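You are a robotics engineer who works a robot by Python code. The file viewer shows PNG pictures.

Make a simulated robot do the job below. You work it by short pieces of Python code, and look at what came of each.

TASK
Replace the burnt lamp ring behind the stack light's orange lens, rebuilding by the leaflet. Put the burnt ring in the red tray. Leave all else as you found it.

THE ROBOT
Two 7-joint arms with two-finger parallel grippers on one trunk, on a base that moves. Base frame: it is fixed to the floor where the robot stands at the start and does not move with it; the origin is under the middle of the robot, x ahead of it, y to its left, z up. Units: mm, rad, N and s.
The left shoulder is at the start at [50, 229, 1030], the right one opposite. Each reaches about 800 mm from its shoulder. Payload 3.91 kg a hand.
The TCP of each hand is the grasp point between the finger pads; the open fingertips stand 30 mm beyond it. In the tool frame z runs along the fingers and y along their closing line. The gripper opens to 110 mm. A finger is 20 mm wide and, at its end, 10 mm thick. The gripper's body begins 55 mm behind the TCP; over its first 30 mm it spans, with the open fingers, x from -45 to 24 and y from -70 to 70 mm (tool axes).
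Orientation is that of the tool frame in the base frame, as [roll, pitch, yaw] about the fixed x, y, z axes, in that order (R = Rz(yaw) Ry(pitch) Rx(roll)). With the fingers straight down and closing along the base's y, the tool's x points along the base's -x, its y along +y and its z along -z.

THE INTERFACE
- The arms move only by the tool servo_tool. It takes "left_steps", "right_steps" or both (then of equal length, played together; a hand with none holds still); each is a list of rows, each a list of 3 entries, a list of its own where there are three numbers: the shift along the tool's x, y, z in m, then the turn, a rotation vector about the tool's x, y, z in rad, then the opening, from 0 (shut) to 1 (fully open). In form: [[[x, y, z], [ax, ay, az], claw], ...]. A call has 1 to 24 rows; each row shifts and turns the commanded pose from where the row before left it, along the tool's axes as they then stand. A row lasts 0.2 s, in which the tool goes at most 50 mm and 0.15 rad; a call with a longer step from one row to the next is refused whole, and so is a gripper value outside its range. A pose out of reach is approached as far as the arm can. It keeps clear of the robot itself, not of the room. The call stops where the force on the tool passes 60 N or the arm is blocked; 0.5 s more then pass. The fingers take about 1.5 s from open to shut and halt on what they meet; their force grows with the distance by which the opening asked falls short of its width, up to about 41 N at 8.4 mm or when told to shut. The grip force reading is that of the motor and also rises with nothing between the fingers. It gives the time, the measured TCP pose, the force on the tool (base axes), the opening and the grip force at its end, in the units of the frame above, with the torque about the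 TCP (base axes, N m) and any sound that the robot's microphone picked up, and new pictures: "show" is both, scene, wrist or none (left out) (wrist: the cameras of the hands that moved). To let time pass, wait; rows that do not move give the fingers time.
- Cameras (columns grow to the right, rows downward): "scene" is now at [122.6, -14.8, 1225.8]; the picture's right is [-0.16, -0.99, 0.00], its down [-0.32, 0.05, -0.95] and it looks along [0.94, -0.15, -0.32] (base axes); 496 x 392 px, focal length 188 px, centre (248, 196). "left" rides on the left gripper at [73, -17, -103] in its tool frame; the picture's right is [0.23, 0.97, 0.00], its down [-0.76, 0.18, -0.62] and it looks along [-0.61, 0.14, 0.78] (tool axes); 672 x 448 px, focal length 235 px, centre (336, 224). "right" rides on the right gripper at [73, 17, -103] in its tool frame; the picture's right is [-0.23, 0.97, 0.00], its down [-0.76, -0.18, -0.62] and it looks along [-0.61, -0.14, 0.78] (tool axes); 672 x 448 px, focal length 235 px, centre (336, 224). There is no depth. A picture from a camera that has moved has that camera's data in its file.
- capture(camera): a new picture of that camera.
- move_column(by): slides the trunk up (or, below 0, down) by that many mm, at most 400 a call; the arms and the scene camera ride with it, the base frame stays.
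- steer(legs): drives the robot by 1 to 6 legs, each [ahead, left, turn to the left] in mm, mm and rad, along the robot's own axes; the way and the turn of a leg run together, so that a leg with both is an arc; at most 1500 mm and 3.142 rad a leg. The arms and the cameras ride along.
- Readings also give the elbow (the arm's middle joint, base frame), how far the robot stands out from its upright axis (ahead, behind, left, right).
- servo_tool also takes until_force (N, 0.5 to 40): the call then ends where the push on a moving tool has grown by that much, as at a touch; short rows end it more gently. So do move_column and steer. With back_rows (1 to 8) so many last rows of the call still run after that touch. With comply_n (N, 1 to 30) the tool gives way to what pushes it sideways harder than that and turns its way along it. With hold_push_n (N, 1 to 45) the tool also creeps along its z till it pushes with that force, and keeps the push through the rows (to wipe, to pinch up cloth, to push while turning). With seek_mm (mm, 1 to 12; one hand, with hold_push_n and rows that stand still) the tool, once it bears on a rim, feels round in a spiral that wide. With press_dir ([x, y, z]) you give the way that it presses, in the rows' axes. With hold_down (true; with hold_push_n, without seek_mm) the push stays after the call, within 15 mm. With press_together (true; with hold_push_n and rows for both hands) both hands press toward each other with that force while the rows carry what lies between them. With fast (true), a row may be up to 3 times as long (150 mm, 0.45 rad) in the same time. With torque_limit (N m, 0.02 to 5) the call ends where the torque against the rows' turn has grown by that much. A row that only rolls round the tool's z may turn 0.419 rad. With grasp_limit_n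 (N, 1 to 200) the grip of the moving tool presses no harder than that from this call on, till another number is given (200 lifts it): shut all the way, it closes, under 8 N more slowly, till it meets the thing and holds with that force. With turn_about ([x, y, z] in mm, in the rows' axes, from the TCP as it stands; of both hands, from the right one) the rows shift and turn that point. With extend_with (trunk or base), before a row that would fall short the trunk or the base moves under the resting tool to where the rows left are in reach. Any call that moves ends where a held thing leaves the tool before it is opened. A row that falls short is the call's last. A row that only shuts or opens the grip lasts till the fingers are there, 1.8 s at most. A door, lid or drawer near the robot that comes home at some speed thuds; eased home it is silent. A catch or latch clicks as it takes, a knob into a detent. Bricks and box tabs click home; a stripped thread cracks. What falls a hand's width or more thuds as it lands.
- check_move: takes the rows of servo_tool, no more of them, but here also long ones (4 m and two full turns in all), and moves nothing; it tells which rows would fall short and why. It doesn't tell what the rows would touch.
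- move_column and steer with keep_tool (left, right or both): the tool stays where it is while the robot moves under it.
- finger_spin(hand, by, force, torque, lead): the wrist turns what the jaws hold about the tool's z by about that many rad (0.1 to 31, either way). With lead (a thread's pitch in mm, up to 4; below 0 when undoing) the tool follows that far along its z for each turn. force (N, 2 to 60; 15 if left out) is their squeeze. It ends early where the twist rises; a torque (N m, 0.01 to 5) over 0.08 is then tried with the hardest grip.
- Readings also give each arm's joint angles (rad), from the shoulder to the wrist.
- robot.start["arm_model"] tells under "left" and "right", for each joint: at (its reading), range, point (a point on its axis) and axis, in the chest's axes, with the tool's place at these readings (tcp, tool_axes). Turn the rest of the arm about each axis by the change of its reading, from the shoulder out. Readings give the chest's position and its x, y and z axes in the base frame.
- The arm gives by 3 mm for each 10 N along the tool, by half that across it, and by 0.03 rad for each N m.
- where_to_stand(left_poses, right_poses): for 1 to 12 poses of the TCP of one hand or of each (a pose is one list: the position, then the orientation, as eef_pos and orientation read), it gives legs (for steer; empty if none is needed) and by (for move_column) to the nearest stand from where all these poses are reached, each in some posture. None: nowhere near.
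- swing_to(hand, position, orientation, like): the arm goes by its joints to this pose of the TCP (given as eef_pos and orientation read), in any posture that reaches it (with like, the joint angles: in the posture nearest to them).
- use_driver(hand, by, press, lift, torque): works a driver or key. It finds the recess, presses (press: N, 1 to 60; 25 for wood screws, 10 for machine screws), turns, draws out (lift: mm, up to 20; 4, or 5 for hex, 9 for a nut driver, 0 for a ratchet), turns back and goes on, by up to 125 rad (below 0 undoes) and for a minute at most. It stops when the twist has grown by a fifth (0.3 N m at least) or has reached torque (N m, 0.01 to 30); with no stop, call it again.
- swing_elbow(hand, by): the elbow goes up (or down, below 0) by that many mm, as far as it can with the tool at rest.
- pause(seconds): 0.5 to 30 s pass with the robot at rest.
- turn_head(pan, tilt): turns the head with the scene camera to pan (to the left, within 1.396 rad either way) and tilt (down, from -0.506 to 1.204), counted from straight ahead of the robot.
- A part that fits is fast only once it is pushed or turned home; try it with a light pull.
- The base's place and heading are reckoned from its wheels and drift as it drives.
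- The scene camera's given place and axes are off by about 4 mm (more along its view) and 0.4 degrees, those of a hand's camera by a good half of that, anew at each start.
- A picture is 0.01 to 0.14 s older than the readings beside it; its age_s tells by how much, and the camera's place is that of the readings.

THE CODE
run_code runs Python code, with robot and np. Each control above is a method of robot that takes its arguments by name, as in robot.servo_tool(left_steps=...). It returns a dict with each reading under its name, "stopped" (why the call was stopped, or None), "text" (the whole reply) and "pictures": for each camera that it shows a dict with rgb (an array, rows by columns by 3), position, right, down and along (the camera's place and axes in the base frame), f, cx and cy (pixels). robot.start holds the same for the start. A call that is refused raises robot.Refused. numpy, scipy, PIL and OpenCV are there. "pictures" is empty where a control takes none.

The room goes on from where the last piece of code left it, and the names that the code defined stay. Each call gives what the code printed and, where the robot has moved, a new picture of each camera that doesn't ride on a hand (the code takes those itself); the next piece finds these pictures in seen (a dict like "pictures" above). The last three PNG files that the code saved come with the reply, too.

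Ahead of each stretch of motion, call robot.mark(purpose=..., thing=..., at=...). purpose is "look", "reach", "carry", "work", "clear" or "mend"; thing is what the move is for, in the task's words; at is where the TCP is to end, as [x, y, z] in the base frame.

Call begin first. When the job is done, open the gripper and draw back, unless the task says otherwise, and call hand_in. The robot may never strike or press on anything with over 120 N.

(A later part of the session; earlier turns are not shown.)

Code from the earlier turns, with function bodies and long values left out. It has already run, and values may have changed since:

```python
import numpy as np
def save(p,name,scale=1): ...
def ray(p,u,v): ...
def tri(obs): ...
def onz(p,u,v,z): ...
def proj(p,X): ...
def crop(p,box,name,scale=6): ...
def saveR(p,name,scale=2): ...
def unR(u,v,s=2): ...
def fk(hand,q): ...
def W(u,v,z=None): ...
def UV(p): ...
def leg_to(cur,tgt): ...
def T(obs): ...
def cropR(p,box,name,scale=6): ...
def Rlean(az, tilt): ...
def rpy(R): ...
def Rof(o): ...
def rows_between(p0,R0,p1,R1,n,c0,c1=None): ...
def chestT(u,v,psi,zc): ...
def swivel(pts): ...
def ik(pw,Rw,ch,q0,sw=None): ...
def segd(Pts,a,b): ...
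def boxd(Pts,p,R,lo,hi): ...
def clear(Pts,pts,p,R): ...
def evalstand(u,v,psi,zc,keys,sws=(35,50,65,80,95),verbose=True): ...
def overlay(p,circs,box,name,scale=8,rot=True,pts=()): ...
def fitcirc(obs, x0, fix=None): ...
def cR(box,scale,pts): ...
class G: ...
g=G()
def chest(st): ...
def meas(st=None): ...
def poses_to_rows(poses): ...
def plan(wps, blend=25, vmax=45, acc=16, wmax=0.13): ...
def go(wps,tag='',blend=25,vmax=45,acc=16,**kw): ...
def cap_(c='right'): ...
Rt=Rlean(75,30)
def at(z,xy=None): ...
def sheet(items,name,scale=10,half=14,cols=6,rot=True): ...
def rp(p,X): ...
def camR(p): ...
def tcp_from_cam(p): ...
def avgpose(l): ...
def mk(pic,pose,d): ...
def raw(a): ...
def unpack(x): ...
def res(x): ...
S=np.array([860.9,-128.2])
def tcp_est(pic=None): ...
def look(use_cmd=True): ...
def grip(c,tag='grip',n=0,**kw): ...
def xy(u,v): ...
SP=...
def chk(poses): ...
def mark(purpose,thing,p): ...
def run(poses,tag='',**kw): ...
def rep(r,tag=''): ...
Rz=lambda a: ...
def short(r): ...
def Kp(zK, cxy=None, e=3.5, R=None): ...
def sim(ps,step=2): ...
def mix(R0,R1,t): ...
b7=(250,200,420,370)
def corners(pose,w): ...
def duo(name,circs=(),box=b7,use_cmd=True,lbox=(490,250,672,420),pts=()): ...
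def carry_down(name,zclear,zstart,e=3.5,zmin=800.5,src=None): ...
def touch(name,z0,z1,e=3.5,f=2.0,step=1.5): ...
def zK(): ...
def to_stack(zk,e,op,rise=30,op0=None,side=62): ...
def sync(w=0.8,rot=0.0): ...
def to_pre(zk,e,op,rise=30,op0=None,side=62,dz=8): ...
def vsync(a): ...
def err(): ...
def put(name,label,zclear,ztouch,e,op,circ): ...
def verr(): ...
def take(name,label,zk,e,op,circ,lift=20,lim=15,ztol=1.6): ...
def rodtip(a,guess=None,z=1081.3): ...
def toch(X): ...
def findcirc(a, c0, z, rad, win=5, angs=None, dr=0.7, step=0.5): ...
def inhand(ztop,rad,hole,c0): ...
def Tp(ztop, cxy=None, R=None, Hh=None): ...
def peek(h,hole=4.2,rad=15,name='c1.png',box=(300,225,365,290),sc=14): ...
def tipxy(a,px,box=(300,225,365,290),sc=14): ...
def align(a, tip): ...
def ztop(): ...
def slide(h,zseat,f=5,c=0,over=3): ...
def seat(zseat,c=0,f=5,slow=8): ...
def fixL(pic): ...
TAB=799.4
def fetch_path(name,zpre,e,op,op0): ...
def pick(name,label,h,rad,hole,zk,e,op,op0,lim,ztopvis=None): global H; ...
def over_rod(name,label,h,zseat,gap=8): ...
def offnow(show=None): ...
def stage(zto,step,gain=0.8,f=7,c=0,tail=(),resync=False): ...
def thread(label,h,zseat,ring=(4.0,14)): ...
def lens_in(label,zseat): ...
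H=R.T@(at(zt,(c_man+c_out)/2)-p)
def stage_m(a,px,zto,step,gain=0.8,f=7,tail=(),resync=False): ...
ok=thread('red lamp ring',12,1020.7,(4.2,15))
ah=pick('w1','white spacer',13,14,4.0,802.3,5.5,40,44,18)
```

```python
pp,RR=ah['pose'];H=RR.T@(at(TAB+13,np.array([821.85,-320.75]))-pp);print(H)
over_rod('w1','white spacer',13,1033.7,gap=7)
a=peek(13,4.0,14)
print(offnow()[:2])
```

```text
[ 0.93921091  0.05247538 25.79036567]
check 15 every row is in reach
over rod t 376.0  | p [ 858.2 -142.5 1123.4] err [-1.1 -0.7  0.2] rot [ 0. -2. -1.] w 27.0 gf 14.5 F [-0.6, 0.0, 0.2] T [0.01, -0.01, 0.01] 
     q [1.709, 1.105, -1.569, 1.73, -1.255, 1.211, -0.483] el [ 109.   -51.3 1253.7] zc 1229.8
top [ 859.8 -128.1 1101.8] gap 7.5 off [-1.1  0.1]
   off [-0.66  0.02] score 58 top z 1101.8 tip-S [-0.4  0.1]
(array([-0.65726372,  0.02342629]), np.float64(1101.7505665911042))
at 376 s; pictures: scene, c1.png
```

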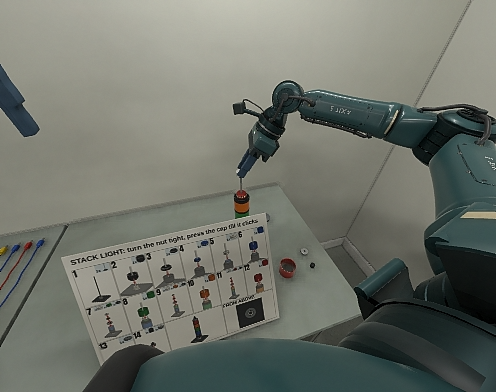

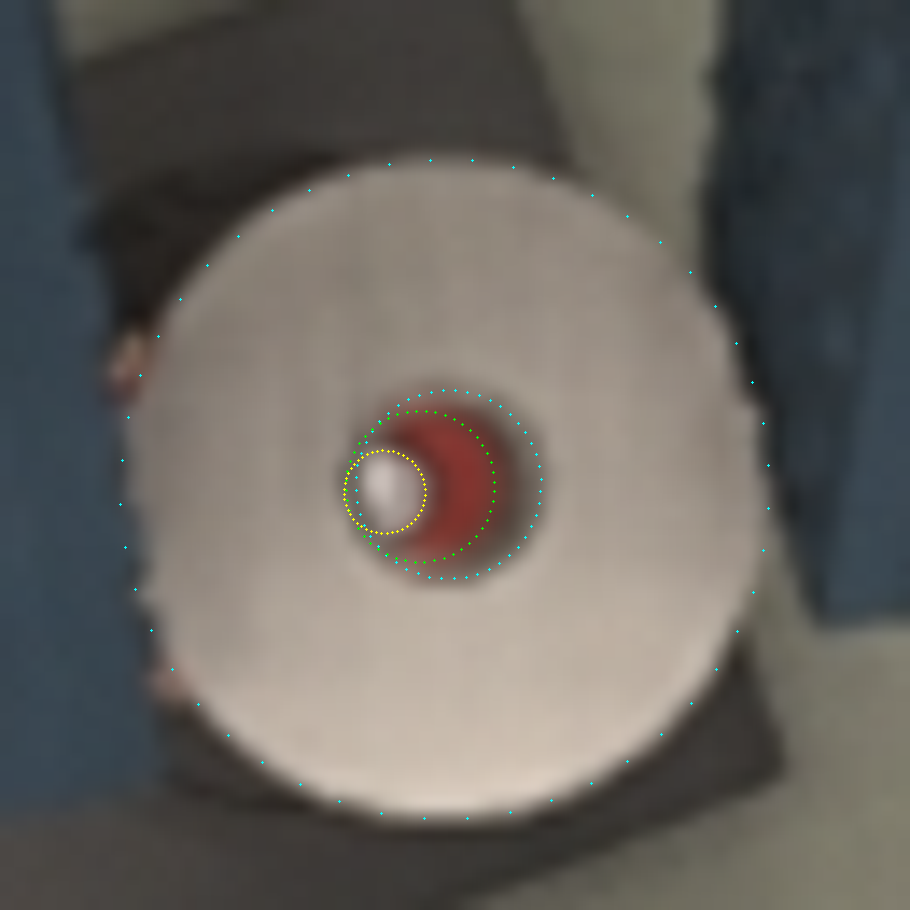

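```python
ok=thread('white spacer',13,1033.7,(4.0,14));print(ok)
```

```text
off [-0.66  0.02] score 58 top z 1101.8 tip-S [-0.4  0.1]
down t 377.0  | p [ 858.2 -143.4 1117.7] err [-1.1 -1.6  0.5] rot [ 0. -1. -0.] w 27.0 gf 15.2 F [0.0, -0.1, 0.1] T [0.01, 0.02, 0.0] 
     q [1.696, 1.107, -1.573, 1.73, -1.26, 1.201, -0.492] el [ 105.3  -52.6 1249.7] zc 1229.8
   off [ 0.09 -0.52] score 100 top z 1094.9 tip-S [-1.  -0.6]
down t 378.9  | p [ 858.9 -141.5 1089.3] err [-0.4  0.3 -1.1] rot [-2. -1. -2.] w 27.0 gf 15.1 F [-0.2, -0.1, -0.5] T [-0.01, 0.01, -0.02] 
     q [1.642, 1.11, -1.588, 1.738, -1.29, 1.143, -0.504] el [ 107.7  -51.8 1240.3] zc 1229.8
   off [0.24 0.42] score 123 top z 1068.4 tip-S [-0.3  0.1]
down t 382.2 STOP: stopped in row 14 (right hand): the force on the tool changed by as much as was asked; the commanded pose now lies on the row's line, as far along as the tool got | p [ 858.3 -141.8 1057.3] err [-1.   0.   0.1] rot [ 6. -7. -4.] w 27.0 gf 15.5 F [-0.2, 0.2, -0.3] T [-0.02, 0.04, 0.02] 
     q [1.573, 1.117, -1.604, 1.749, -1.326, 1.065, -0.522] el [ 108.1  -56.5 1227.1] zc 1229.7
ztop 1035.4 expected 1033.7
True
at 382 s; pictures: scene, c1.png
```

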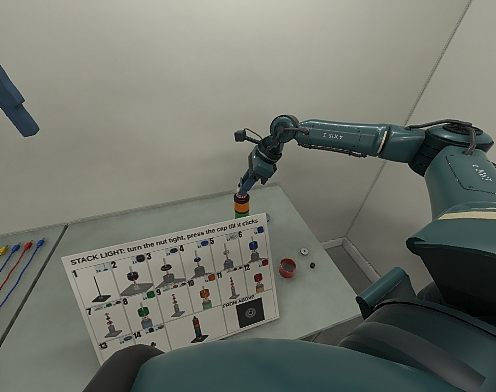

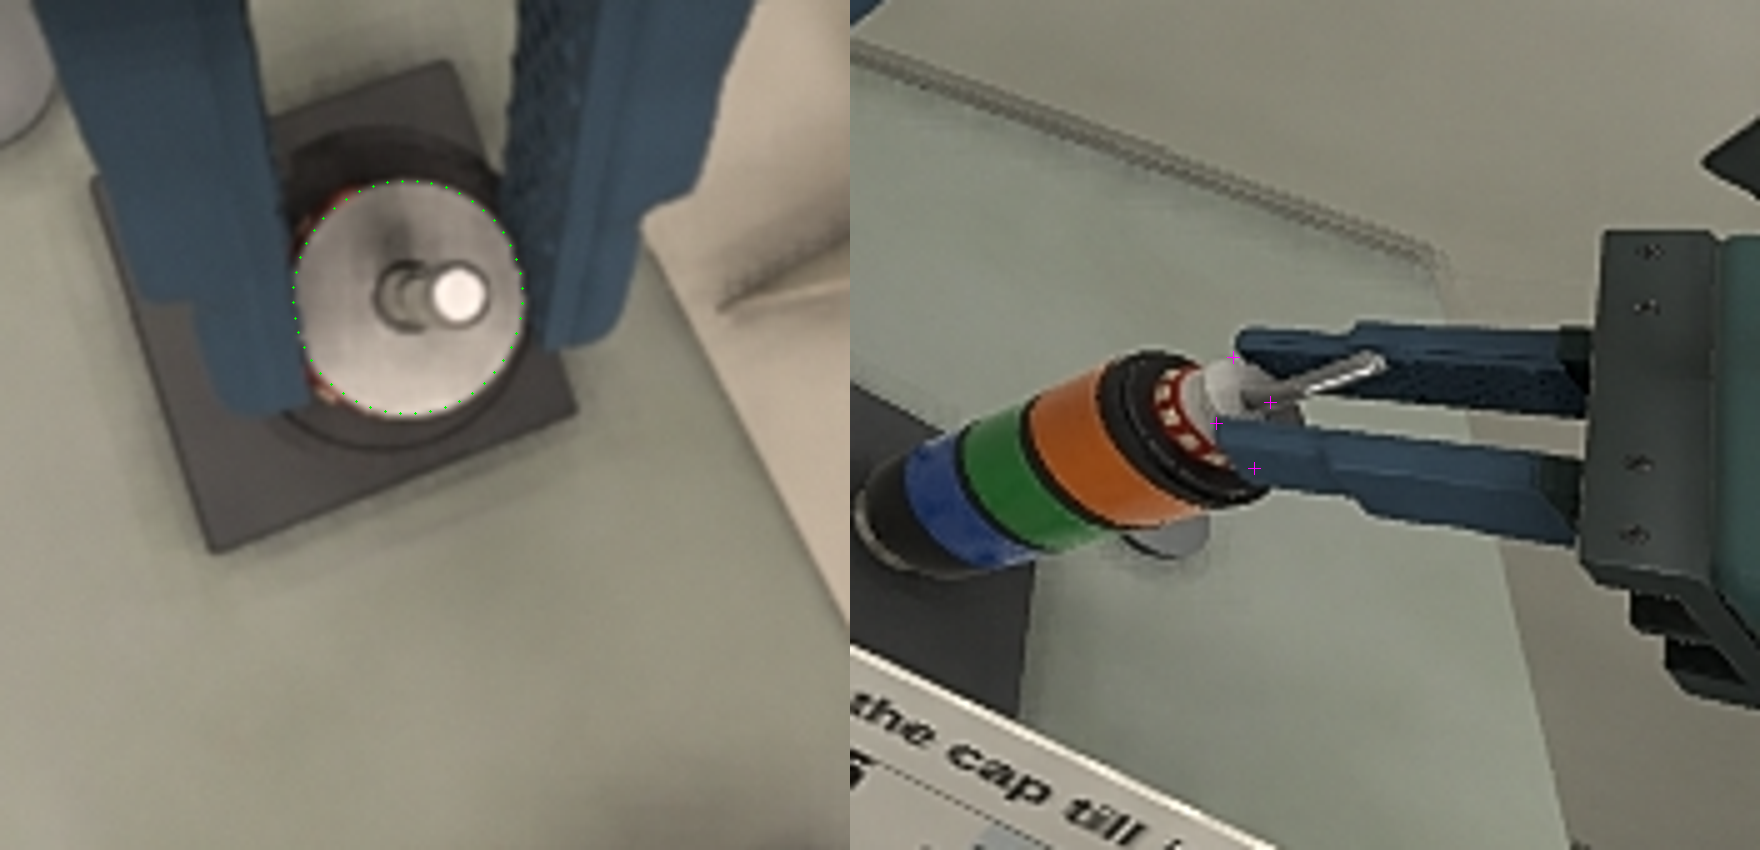

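```python
mark('clear','white spacer',g.p)
grip(44,'open')
duo('c2.png',[(at(1033.7),14,(0,255,0))],use_cmd=False)
ah=pick('redlens','red lens',36,25,None,814.5,8,62,44,15)
print(H)
```

```text
open t 382.8  | p [ 857.6 -141.8 1057.3] err [-1.7  0.   0.1] rot [-3. -5. -4.] w 43.7 gf 0.0 F [0.0, 0.3, 0.4] T [-0.01, -0.03, -0.01] 
     q [1.576, 1.117, -1.606, 1.751, -1.33, 1.073, -0.517] el [ 107.8  -54.3 1230.6] zc 1229.8
     > right_mean force: [-0.2, -0.13, -0.05]
check 11 every row is in reach
to redlens t 385.5  | p [ 704.4 -269.1  871.9] err [-1.9 -0.2 -1.5] rot [-3.  2. -3.] w 71.8 gf 0.1 F [-0.2, -0.6, -0.6] T [0.01, 0.0, -0.02] 
     q [1.127, 1.552, -1.854, 2.098, -1.592, 0.511, -0.71] el [ -12.6 -123.9 1214. ] zc 1229.8
sync [-2.13  0.15 -1.19]
found [ 706.49 -255.57] 7.02 moved [-1.5 -0.9]
down t 386.9  | p [ 705.  -270.   845.9] err [ 0.2 -0.2  0.4] rot [ 0. -2. -4.] w 62.0 gf 0.0 F [-0.1, 0.0, 0.4] T [-0.01, -0.04, 0.0] 
     q [1.079, 1.496, -1.88, 2.032, -1.597, 0.438, -0.73] el [  -2.3 -117.3 1206. ] zc 1229.8
err [ 0.8 -0.4  1. ]
grip t 388.5  | p [ 704.8 -270.1  845.9] err [-0.  -0.3  0.4] rot [ 0. -2. -4.] w 48.6 gf 12.2 F [-0.6, -0.4, -0.9] T [-0.01, 0.01, 0.04] 
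     q [1.079, 1.496, -1.88, 2.032, -1.599, 0.438, -0.73] el [  -2.3 -117.3 1206. ] zc 1229.8
     > right_mean force: [-0.02, -0.14, 0.03]
in hand [ 707.19 -255.97] 7.64 [ 707.19 -255.97] 0 tool [ 6.88 -0.   16.8 ] top over corner 19.9
[ 6.88284861e+00 -1.00780549e-03  1.68005417e+01]
at 389 s; pictures: scene, c2.png, c3.png, c1.png
```

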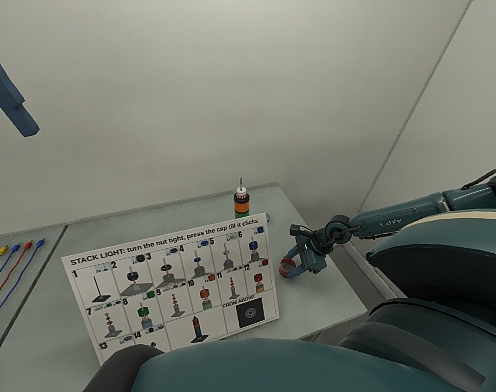

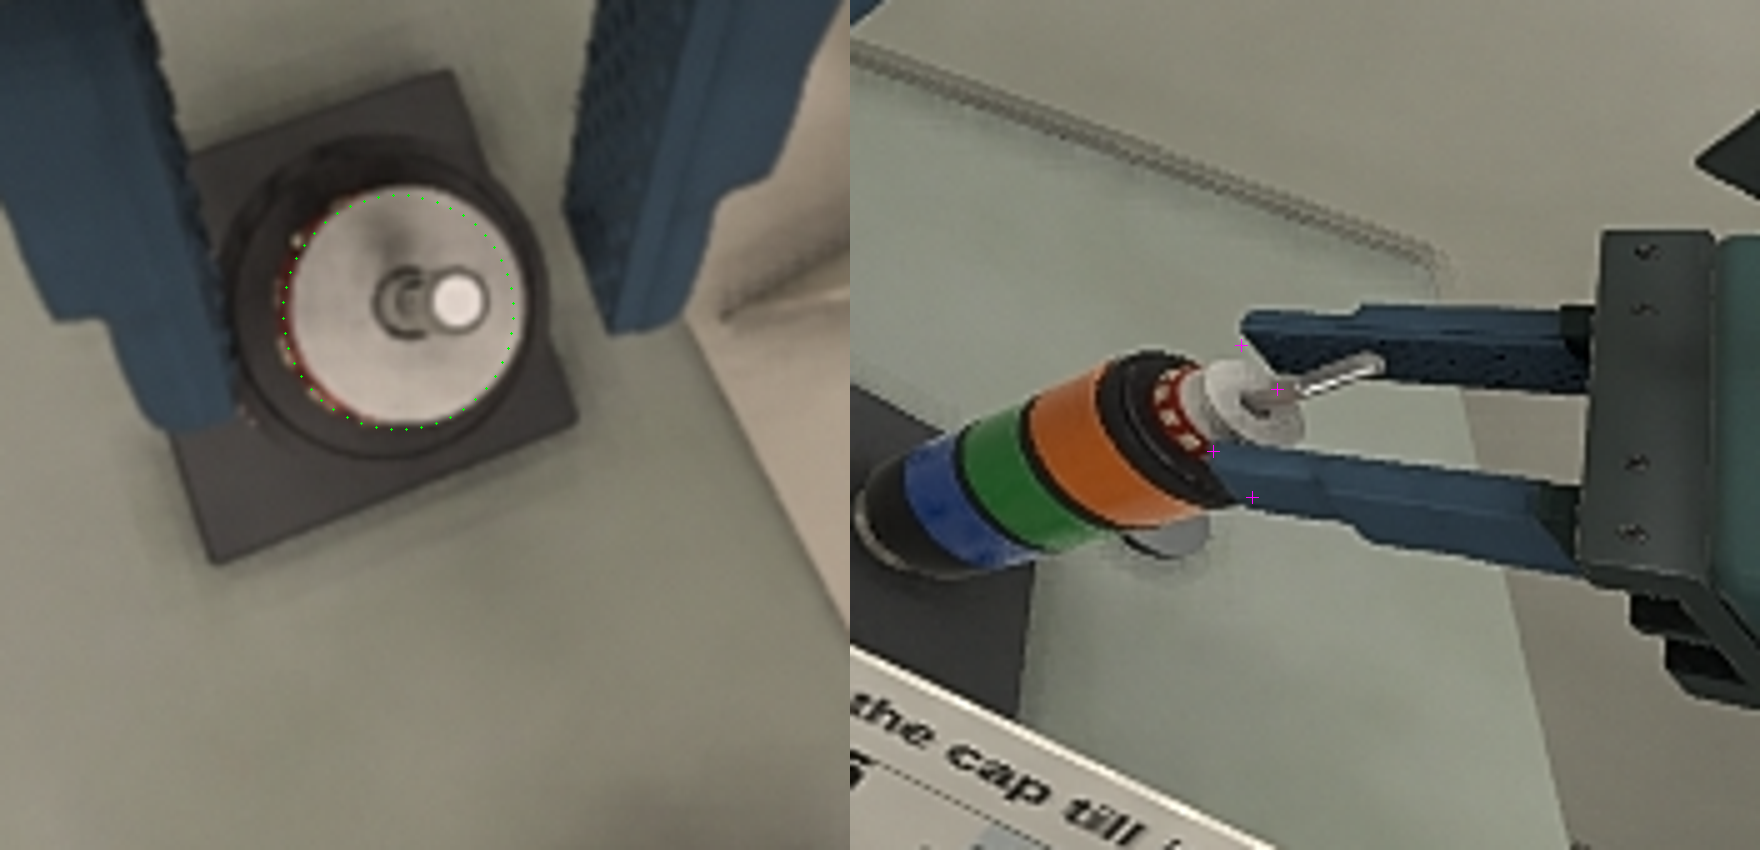

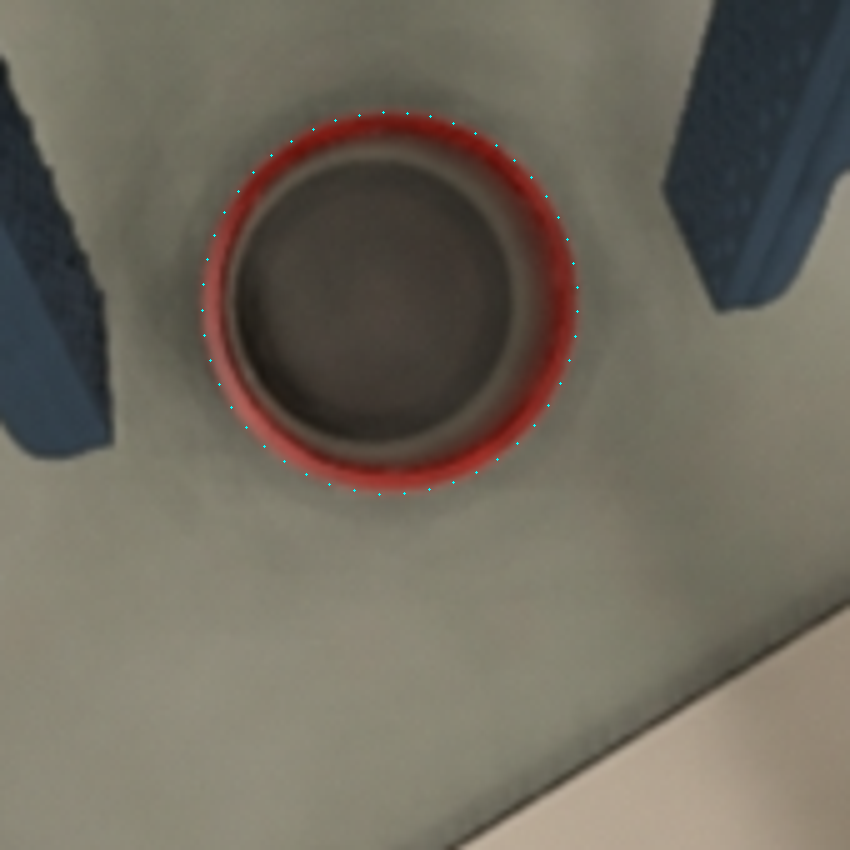

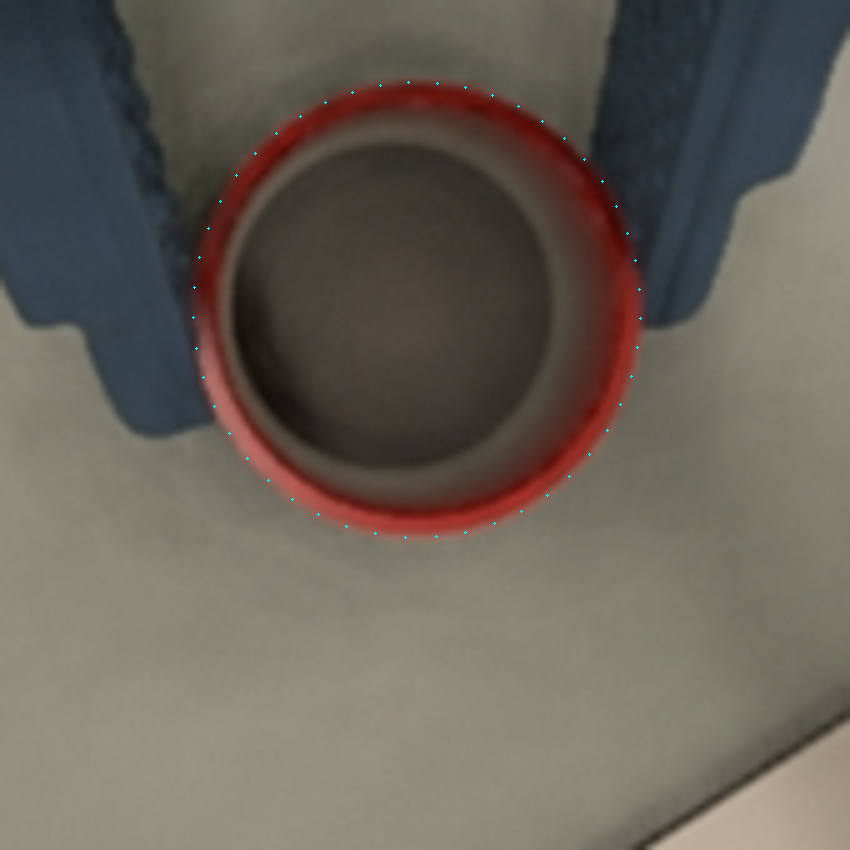

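```python
ok=lens_in('red lens',1040.7);print(ok)
print(offnow()[:2])
```

```text
check 16 every row is in reach
over rod t 392.1  | p [ 861.3 -140.7 1088.4] err [ 2.1  1.8 -1.4] rot [ 0. -1. -2.] w 48.6 gf 12.6 F [-0.8, 0.0, 0.1] T [0.02, -0.01, -0.03] 
     q [1.581, 1.108, -1.522, 1.738, -1.318, 1.157, -0.496] el [ 109.2  -55.8 1235.2] zc 1233.8
   off [0.85 1.5 ] score 119 top z 1077.6 tip-S [ 0.7 -0. ]
down t 394.0  | p [ 857.4 -144.  1059.9] err [-1.8 -1.5  1.1] rot [ 0. -1. -2.] w 48.6 gf 12.3 F [0.2, -0.5, -0.1] T [-0.02, -0.04, -0.01] 
     q [1.522, 1.121, -1.539, 1.749, -1.346, 1.098, -0.515] el [ 106.9  -51.6 1227.7] zc 1233.8
   off [-0.92 -1.38] score 108 top z 1048.2 tip-S [-0.5  0.1]
down t 396.5 STOP: stopped in row 9 (right hand): the force on the tool changed by as much as was asked; the commanded pose now lies on the row's line, as far along as the tool got | p [ 859.7 -141.5 1050.3] err [ 0.5  1.  -1.1] rot [ 0. -1. -2.] w 48.6 gf 12.4 F [0.1, 0.0, -0.1] T [0.02, 0.01, -0.01] 
     q [1.506, 1.112, -1.541, 1.742, -1.354, 1.082, -0.518] el [ 107.4  -54.3 1225.1] zc 1233.8
ztop 1040.3 expected 1040.7
True
   off [-0.05  0.9 ] score 111 top z 1040.3 tip-S [ 0.7 -0.1]
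(array([-0.04694087,  0.90135997]), np.float64(1040.304648934907))
at 396 s; pictures: scene, c2.png, c1.png
```

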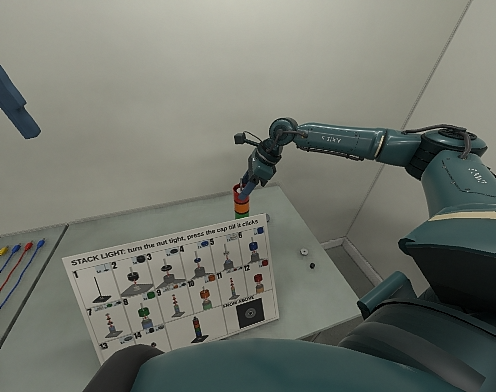

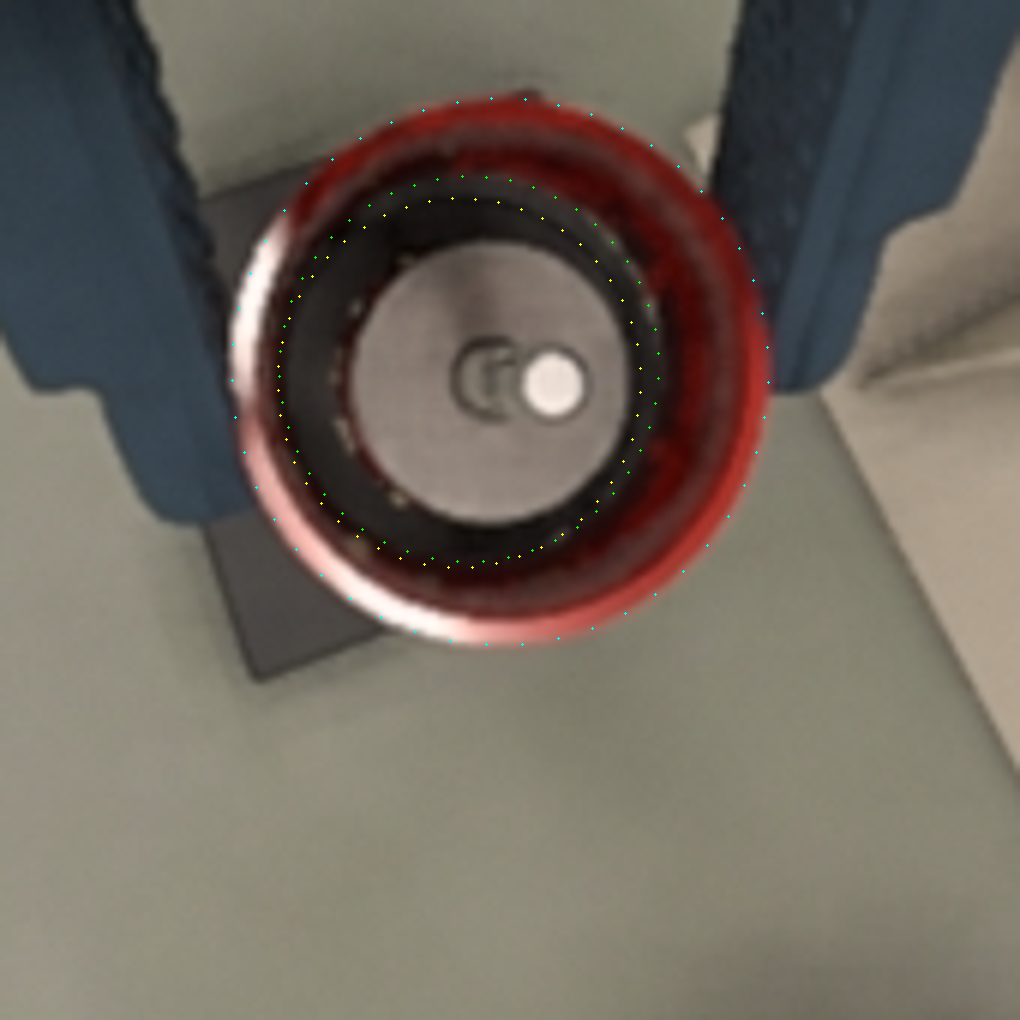

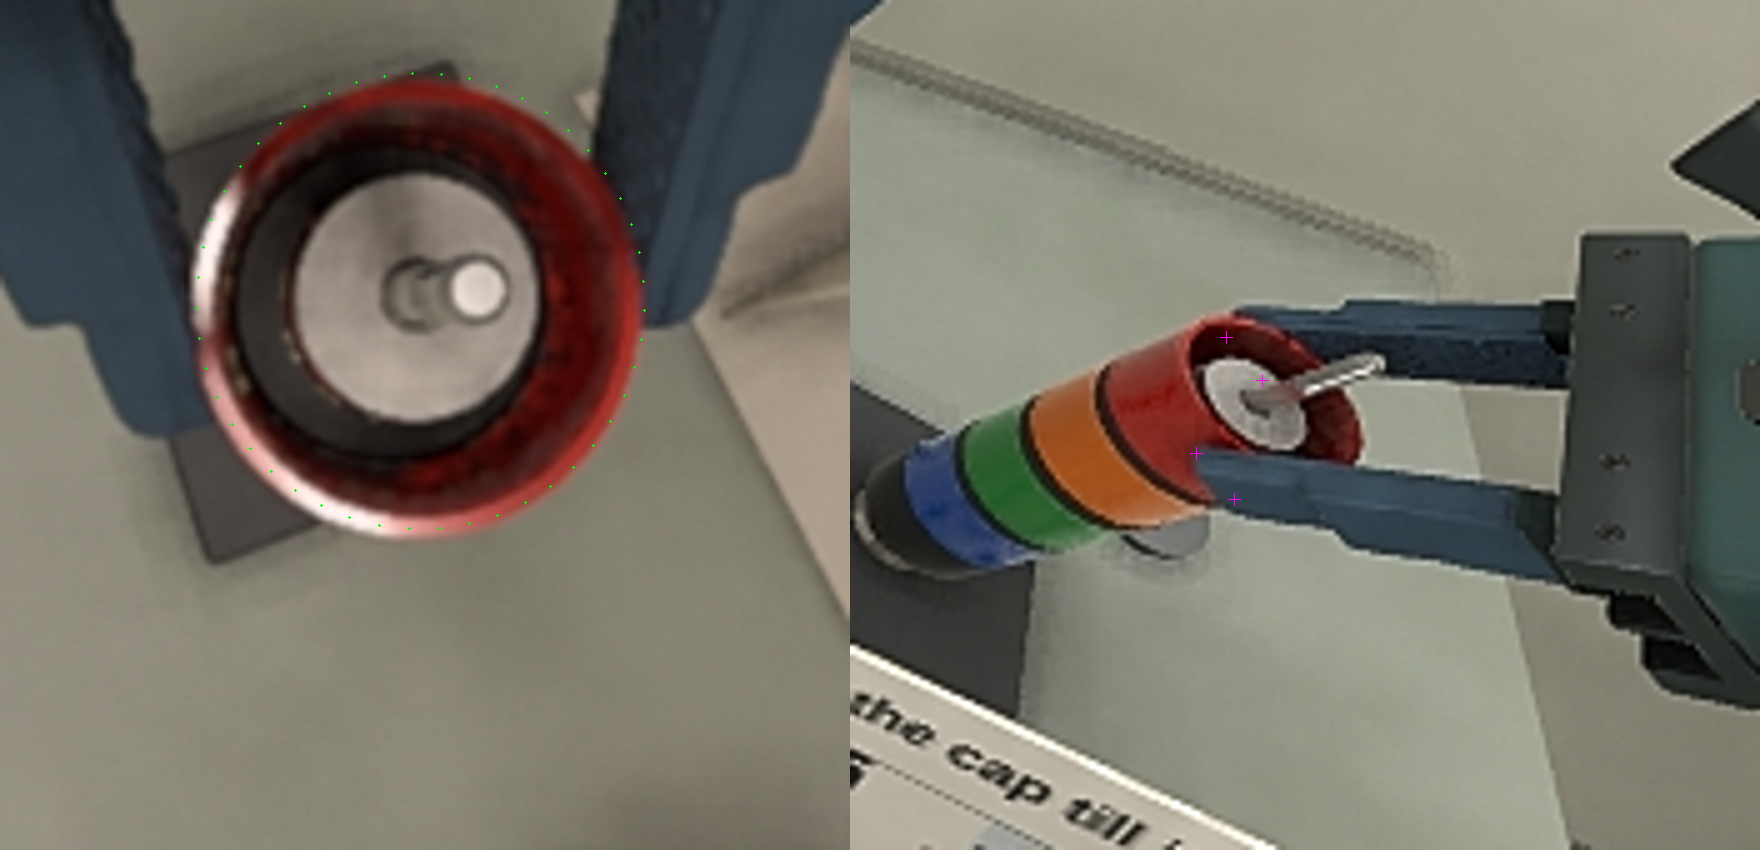

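```python
ps=fetch_path('lid',TAB+17.5,4,72,62)
print(UV(np.r_[S,0]))
for p_,R_,c_ in ps: print(np.round(p_,0),round(np.linalg.norm(p_[:2]-S)),round(c_))
mark('clear','red lens',g.p)
grip(62,'open')
duo('c2.png',[(at(1040.7),25,(0,255,0))],use_cmd=False)
```

```text
[349.6 263.    0. ]
[ 858. -151. 1056.] 23 28
[ 856. -170. 1062.] 42 64
[ 854. -200. 1063.] 72 70
[ 869. -217. 1040.] 90 72
[ 894. -225. 1005.] 102 72
[ 918. -232.  971.] 118 72
[ 938. -238.  938.] 134 72
[ 945. -240.  911.] 140 72
[ 946. -240.  882.] 140 72
[ 946. -240.  858.] 140 72
[ 946. -240.  848.] 140 72
open t 397.0  | p [ 859.6 -141.5 1050.2] err [ 0.4  1.  -1.2] rot [ 0. -1. -2.] w 61.8 gf 0.0 F [-0.8, -1.1, 0.3] T [0.0, -0.01, -0.02] 
     q [1.506, 1.112, -1.541, 1.742, -1.354, 1.082, -0.518] el [ 107.4  -54.3 1225.1] zc 1233.8
     > right_mean force: [0.07, 0.09, 0.46]
at 397 s; pictures: scene, c2.png
```

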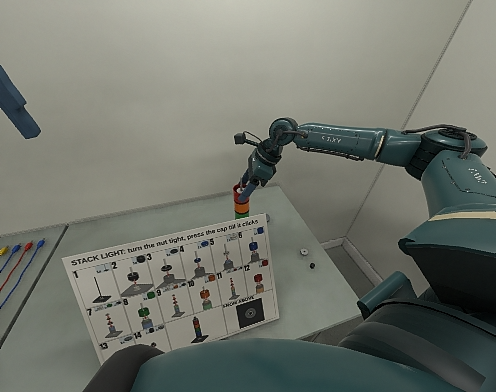

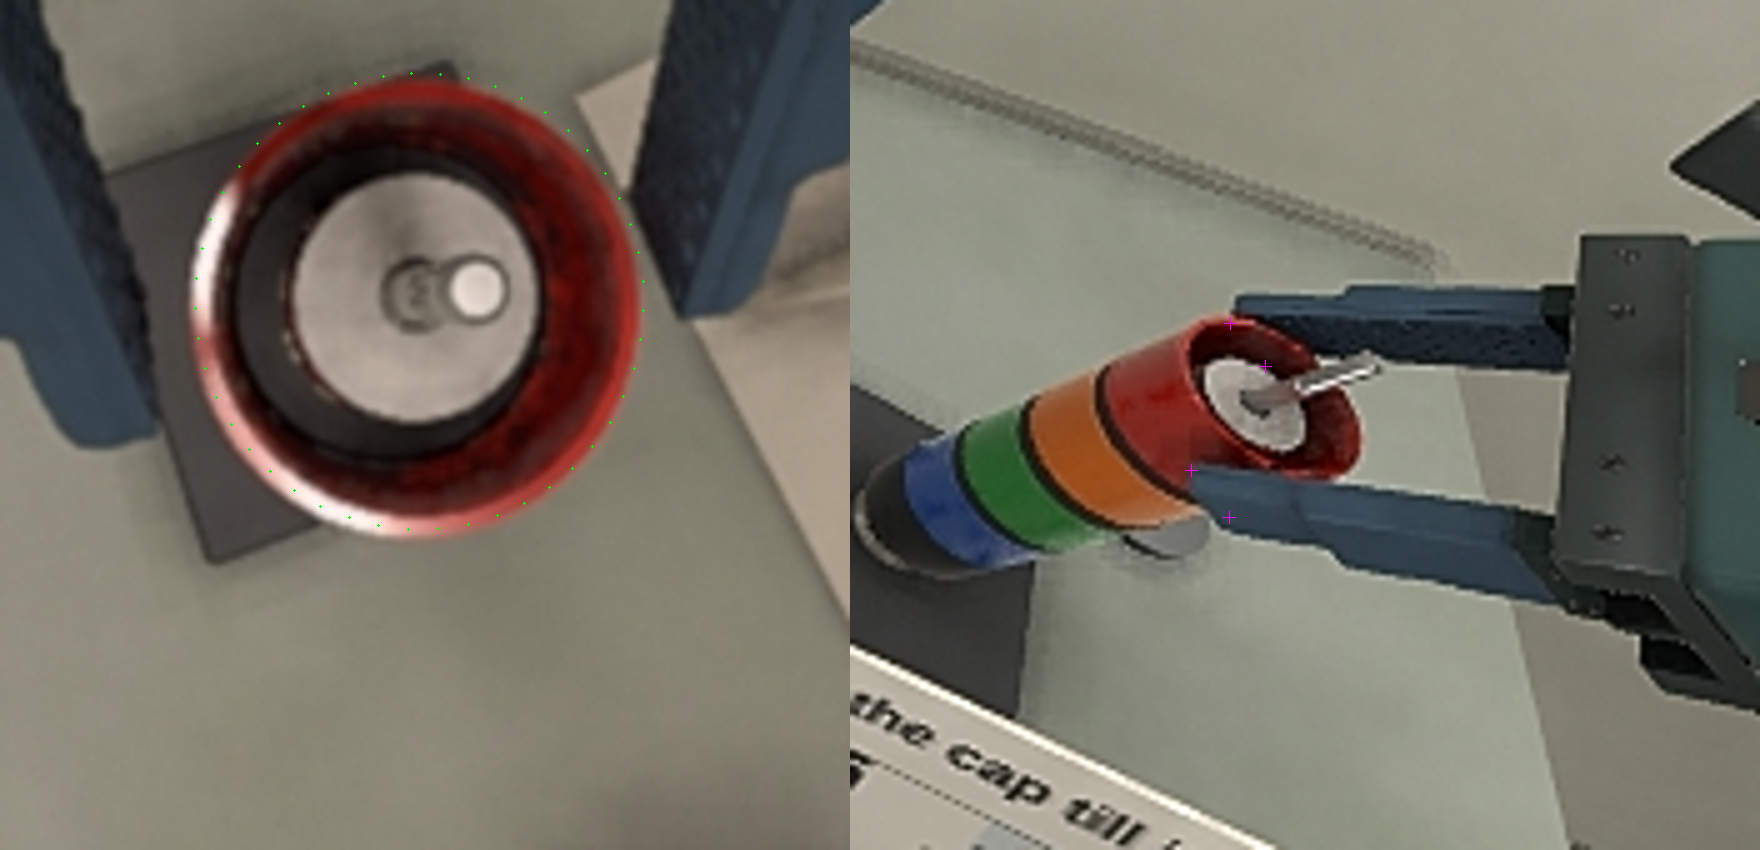

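```python
zt=TAB+10.5
mark('reach','lid',Kp(803.9,SP['lid'],4))
ps=fetch_path('lid',zt+7,4,72,62);t=chk(ps);assert 'every row' in t
r=run(ps,'to lid');assert not r['stopped']
sync(0.7,0.4)
a=look(False);c1,s1=findcirc(a,SP['lid'],zt,24.9,win=6);c2,s2=findcirc(a,c1,TAB+15,3.6,win=3);print('found',c1,s1,c2,s2,'moved',(c1-SP['lid']).round(1))
overlay(a,[(at(zt,c1),24.9),(at(TAB+15,c2),3.6)],b7,'c3.png',6)
```

```text
check 11 every row is in reach
to lid t 399.8  | p [ 948.6 -241.1  848.2] err [ 2.9 -0.9  0.3] rot [5. 1. 1.] w 71.8 gf 0.1 F [0.0, 0.2, -0.3] T [-0.02, 0.0, 0.02] 
     q [1.115, 0.92, -1.531, 0.986, -1.063, 0.934, -1.306] el [ 127.   -13.6 1135.2] zc 1225.3
sync [ 2.96 -0.76  0.14]
found [ 946.52 -228.99] 3.1 [ 946.62 -228.99] 8.1 moved [-0.4  0.9]
at 400 s; pictures: scene, c3.png
```

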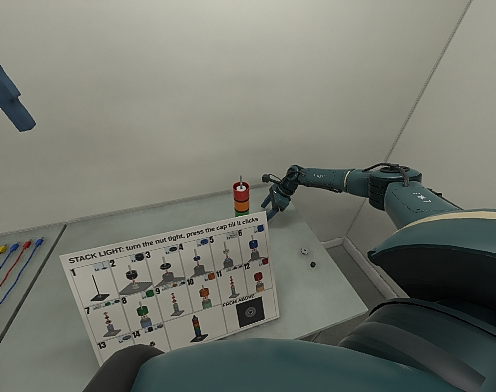

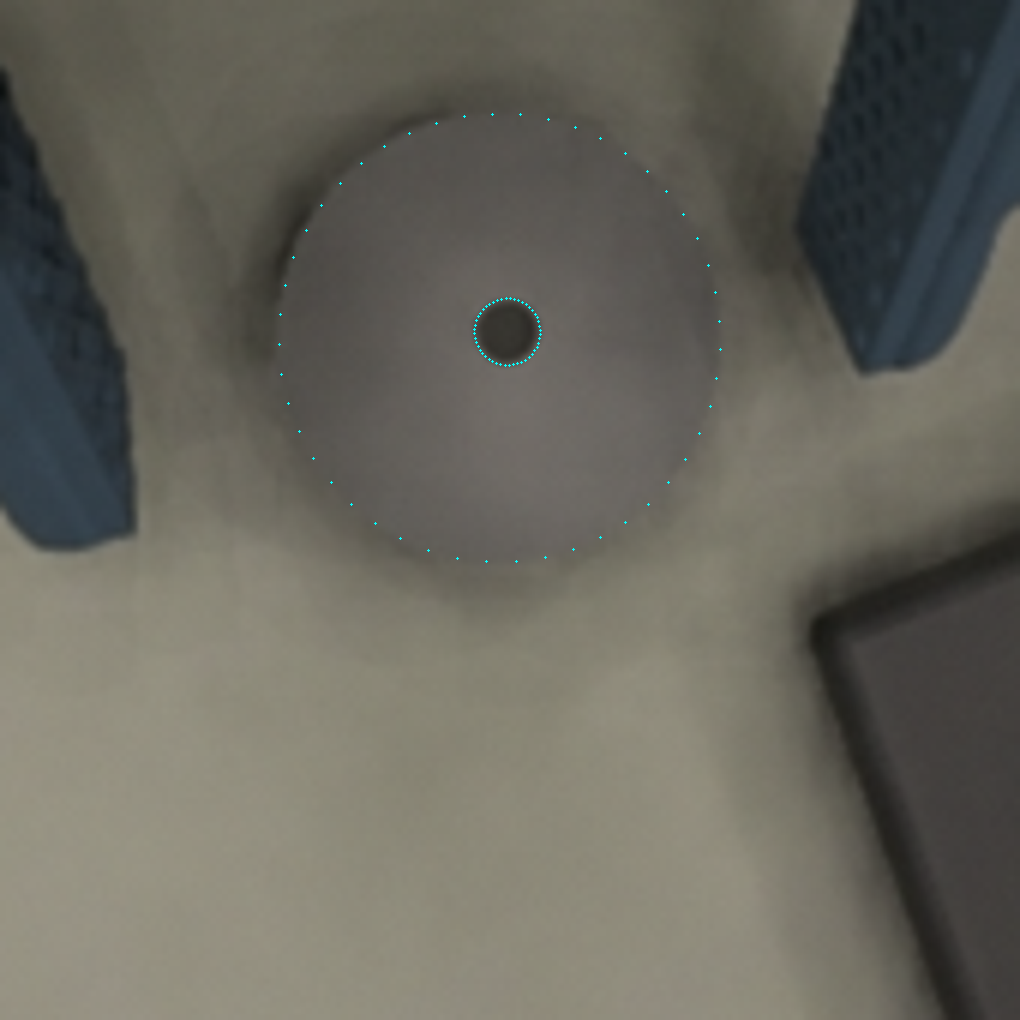

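```python
zk=803.9;e=4
r=go([(Kp(zk,c2,e),Rt,62)],'down',vmax=10,until_force=5);assert not r['stopped']
er=err();print('err',er)
if abs(er[2])>1.2:
    g.p=g.p+[0,0,0.85*er[2]];go([(Kp(zk,c2,e),Rt,62)],'trim',vmax=5,until_force=5);print('err',err())
grip(0,n=1,grasp_limit_n=20)
a=look(False);c3,s3=findcirc(a,c2+er[:2]*0.5,TAB+15,3.5,win=4);c4,s4=findcirc(a,c3,TAB+10.5,24.9,win=1.5)
p,R=a['pose'];H=R.T@(at(TAB+15,c3)-p);print(c3,s3,c4,s4,H,'corner z',(p+R@[-10,0,30])[2])
overlay(a,[(at(TAB+10.5,c3),24.9),(at(TAB+15,c3),3.5)],b7,'c3.png',6)
```

```text
down t 400.8  | p [ 944.4 -238.   834.8] err [-1.   1.3 -0.1] rot [-5. -9. -0.] w 62.0 gf 0.1 F [-0.9, 0.1, -0.1] T [0.01, -0.03, 0.03] 
     q [1.091, 0.911, -1.534, 0.988, -1.072, 0.899, -1.307] el [ 128.5  -15.3 1129.5] zc 1225.3
err [-0.3  1.  -0.4]
grip t 401.9  | p [ 944.3 -238.   834.7] err [-1.1  1.3 -0.2] rot [-5. -9. -0.] w 48.7 gf 18.3 F [0.3, 0.0, -1.2] T [-0.03, 0.02, 0.04] 
     q [1.091, 0.911, -1.534, 0.99, -1.072, 0.899, -1.307] el [ 128.5  -15.3 1129.5] zc 1225.3
     > right_mean force: [0.25, -0.09, 0.02]
[ 946.27 -228.49] 8.34 [ 946.17 -228.39] 3.6 [-1.39541753 -0.03085846 22.17628527] corner z 803.3342381673044
at 402 s; pictures: scene, c3.png
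```

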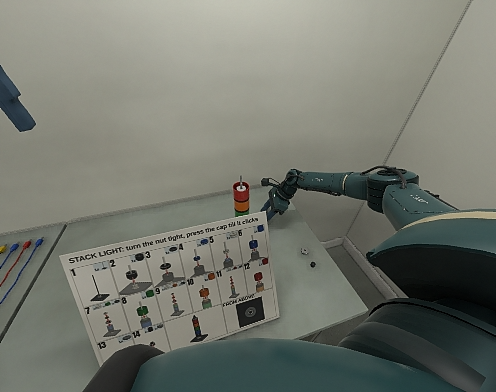

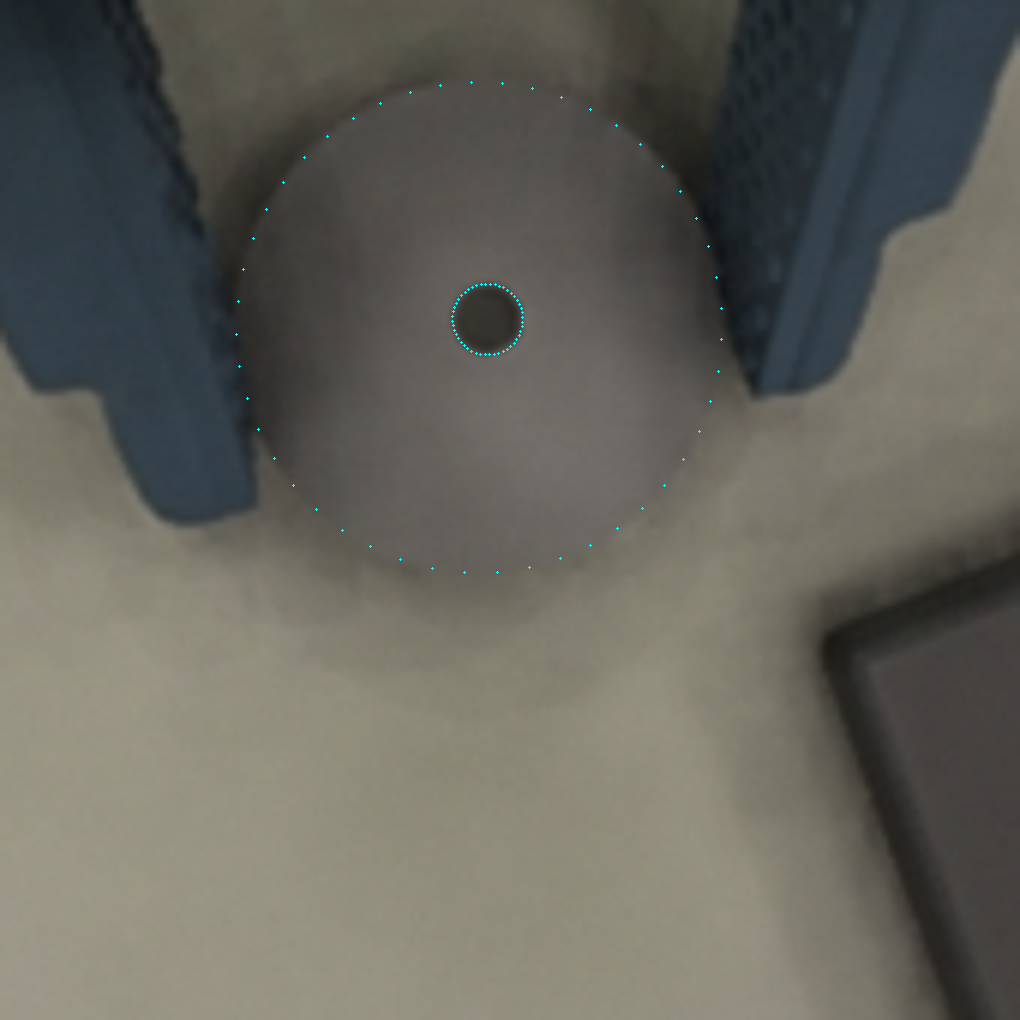

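```python
h=15;mark('carry','lid',Tp(1053))
zt=1081.3+h+7;p0=g.p.copy();via=xy(385,175)
wps=[(p0+[0,0,60],Rt,0),(Tp(zt+16,via),Rt,0),(Tp(zt+16),Rt,0,30),(Tp(zt),Rt,0,8)]
ps=plan(wps,blend=[25,30,6],vmax=42);t=chk(ps);assert 'every row' in t
for p_,R_,c_ in ps: 
    top=p_+R_@H;print(np.round(top,0),round(np.linalg.norm(top[:2]-S)),end=' | ')
r=run(ps,'over rod');assert not r['stopped']
a=peek(15,3.5,24.9)
print(offnow()[:2])
```

```text
check 15 every row is in reach
[ 947. -229.  825.] 133 | [ 947. -229.  850.] 133 | [ 944. -228.  887.] 130 | [ 939. -225.  927.] 124 | [ 932. -222.  966.] 118 | [ 926. -219. 1006.] 112 | [ 920. -216. 1045.] 106 | [ 914. -213. 1084.] 100 | [ 906. -204. 1112.] 88 | [ 894. -185. 1119.] 66 | [ 880. -161. 1119.] 38 | [ 867. -138. 1119.] 11 | [ 861. -129. 1117.] 1 | [ 861. -128. 1110.] 0 | [ 861. -128. 1103.] 0 | over rod t 405.3  | p [ 857.3 -137.7 1122.5] err [-2.5  0.3 -0.7] rot [-5.  0.  2.] w 48.7 gf 18.4 F [-0.1, 0.1, 0.5] T [0.0, 0.01, -0.03] 
     q [1.641, 1.087, -1.47, 1.723, -1.286, 1.258, -0.464] el [ 112.6  -50.6 1241.9] zc 1225.6
top [ 858.6 -127.1 1102.5] gap 6.2 off [-2.3  1.1]
   off [2.03 1.59] score 22 top z 1102.5 tip-S [-4.3 -0.5]
   tip unsure
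(None, np.float64(1102.4561305453872))
at 405 s; pictures: scene, c1.png
```

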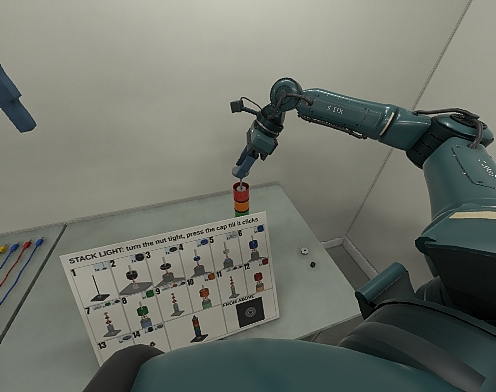

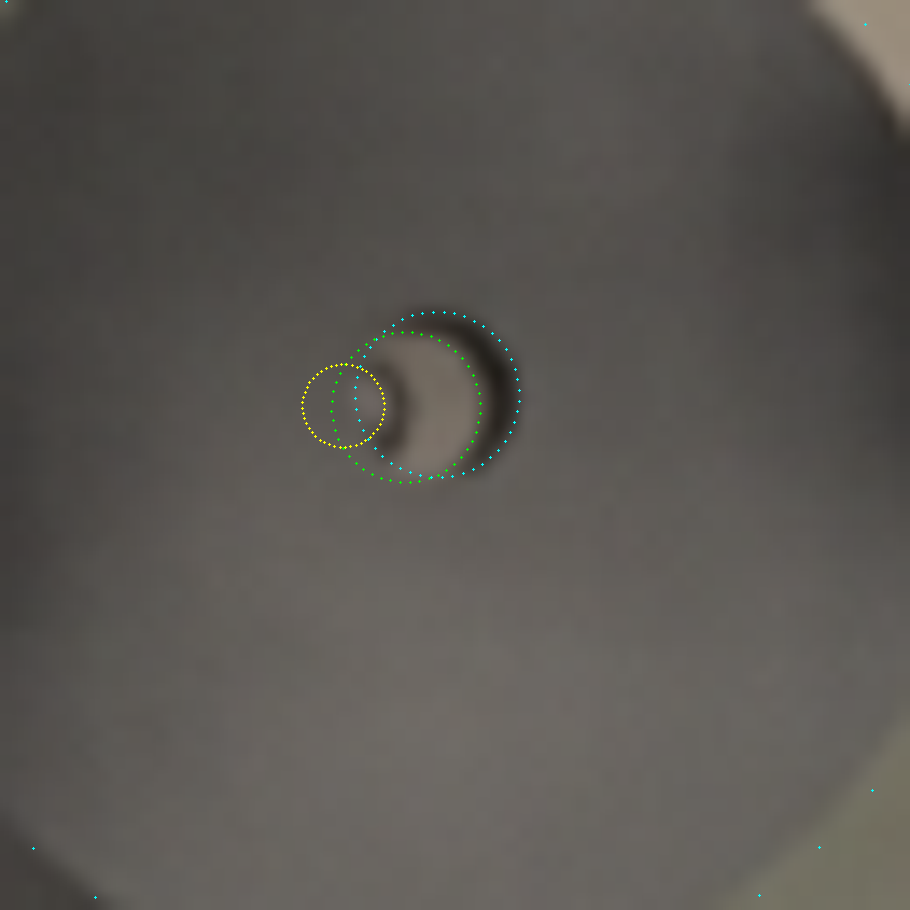

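```python
mark('work','lid (onto the rod)',Tp(1053))
r=stage_m(a,(348,408),1081.3+15+1.5,2.5,gain=0.7,f=5,resync=True)
a=peek(15,3.5,24.9)
print(offnow()[:2])
```

```text
off [-2.12  0.86]
down t 406.3  | p [ 858.6 -138.4 1117.5] err [-1.2 -0.4 -0.2] rot [-5.  0.  2.] w 48.7 gf 18.3 F [-0.5, -0.9, 0.1] T [0.01, 0.01, -0.01] 
     q [1.632, 1.087, -1.471, 1.721, -1.292, 1.25, -0.468] el [ 116.7  -48.6 1238.9] zc 1225.6
top [ 860.  -127.8 1098. ] gap 1.7 off [-0.9  0.4]
   off [-0.35  0.99] score 74 top z 1098.0 tip-S [-0.6 -0.6]
(array([-0.34871849,  0.99362955]), np.float64(1097.9514816499511))
at 406 s; pictures: scene, c1.png
```

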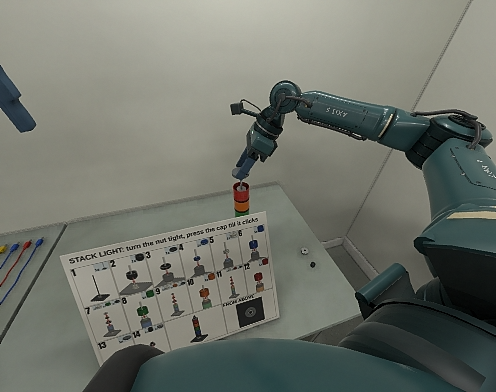

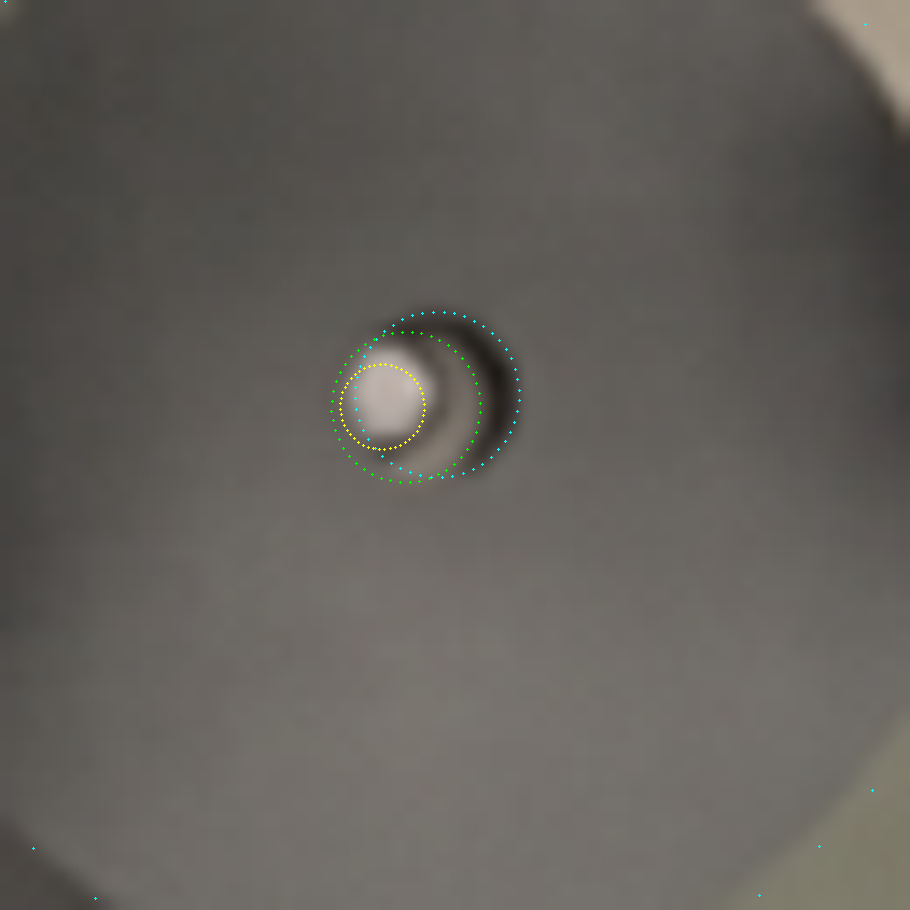

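```python
r=stage_m(a,(387,393),1071.5,4.5,gain=0.8,f=7)
print(r['stopped'])
a=peek(15,3.5,24.9)
print(offnow()[:2])
```

```text
off [-0.5   0.89]
down t 408.2  | p [ 860.6 -138.8 1093.3] err [ 0.8 -0.8  1.9] rot [-5. -2.  1.] w 48.7 gf 17.9 F [-0.8, 0.4, 0.8] T [-0.02, 0.03, -0.01] 
     q [1.581, 1.096, -1.485, 1.728, -1.316, 1.197, -0.487] el [ 113.   -50.  1229.7] zc 1225.6
None
top [ 861.9 -128.5 1073. ] gap -23.3 off [ 1.  -0.3]
   off [ 0.56 -0.61] score 105 top z 1073.0 tip-S [0.5 0.3]
(array([ 0.55772959, -0.60978326]), np.float64(1073.037238673264))
at 408 s; pictures: scene, c1.png
```

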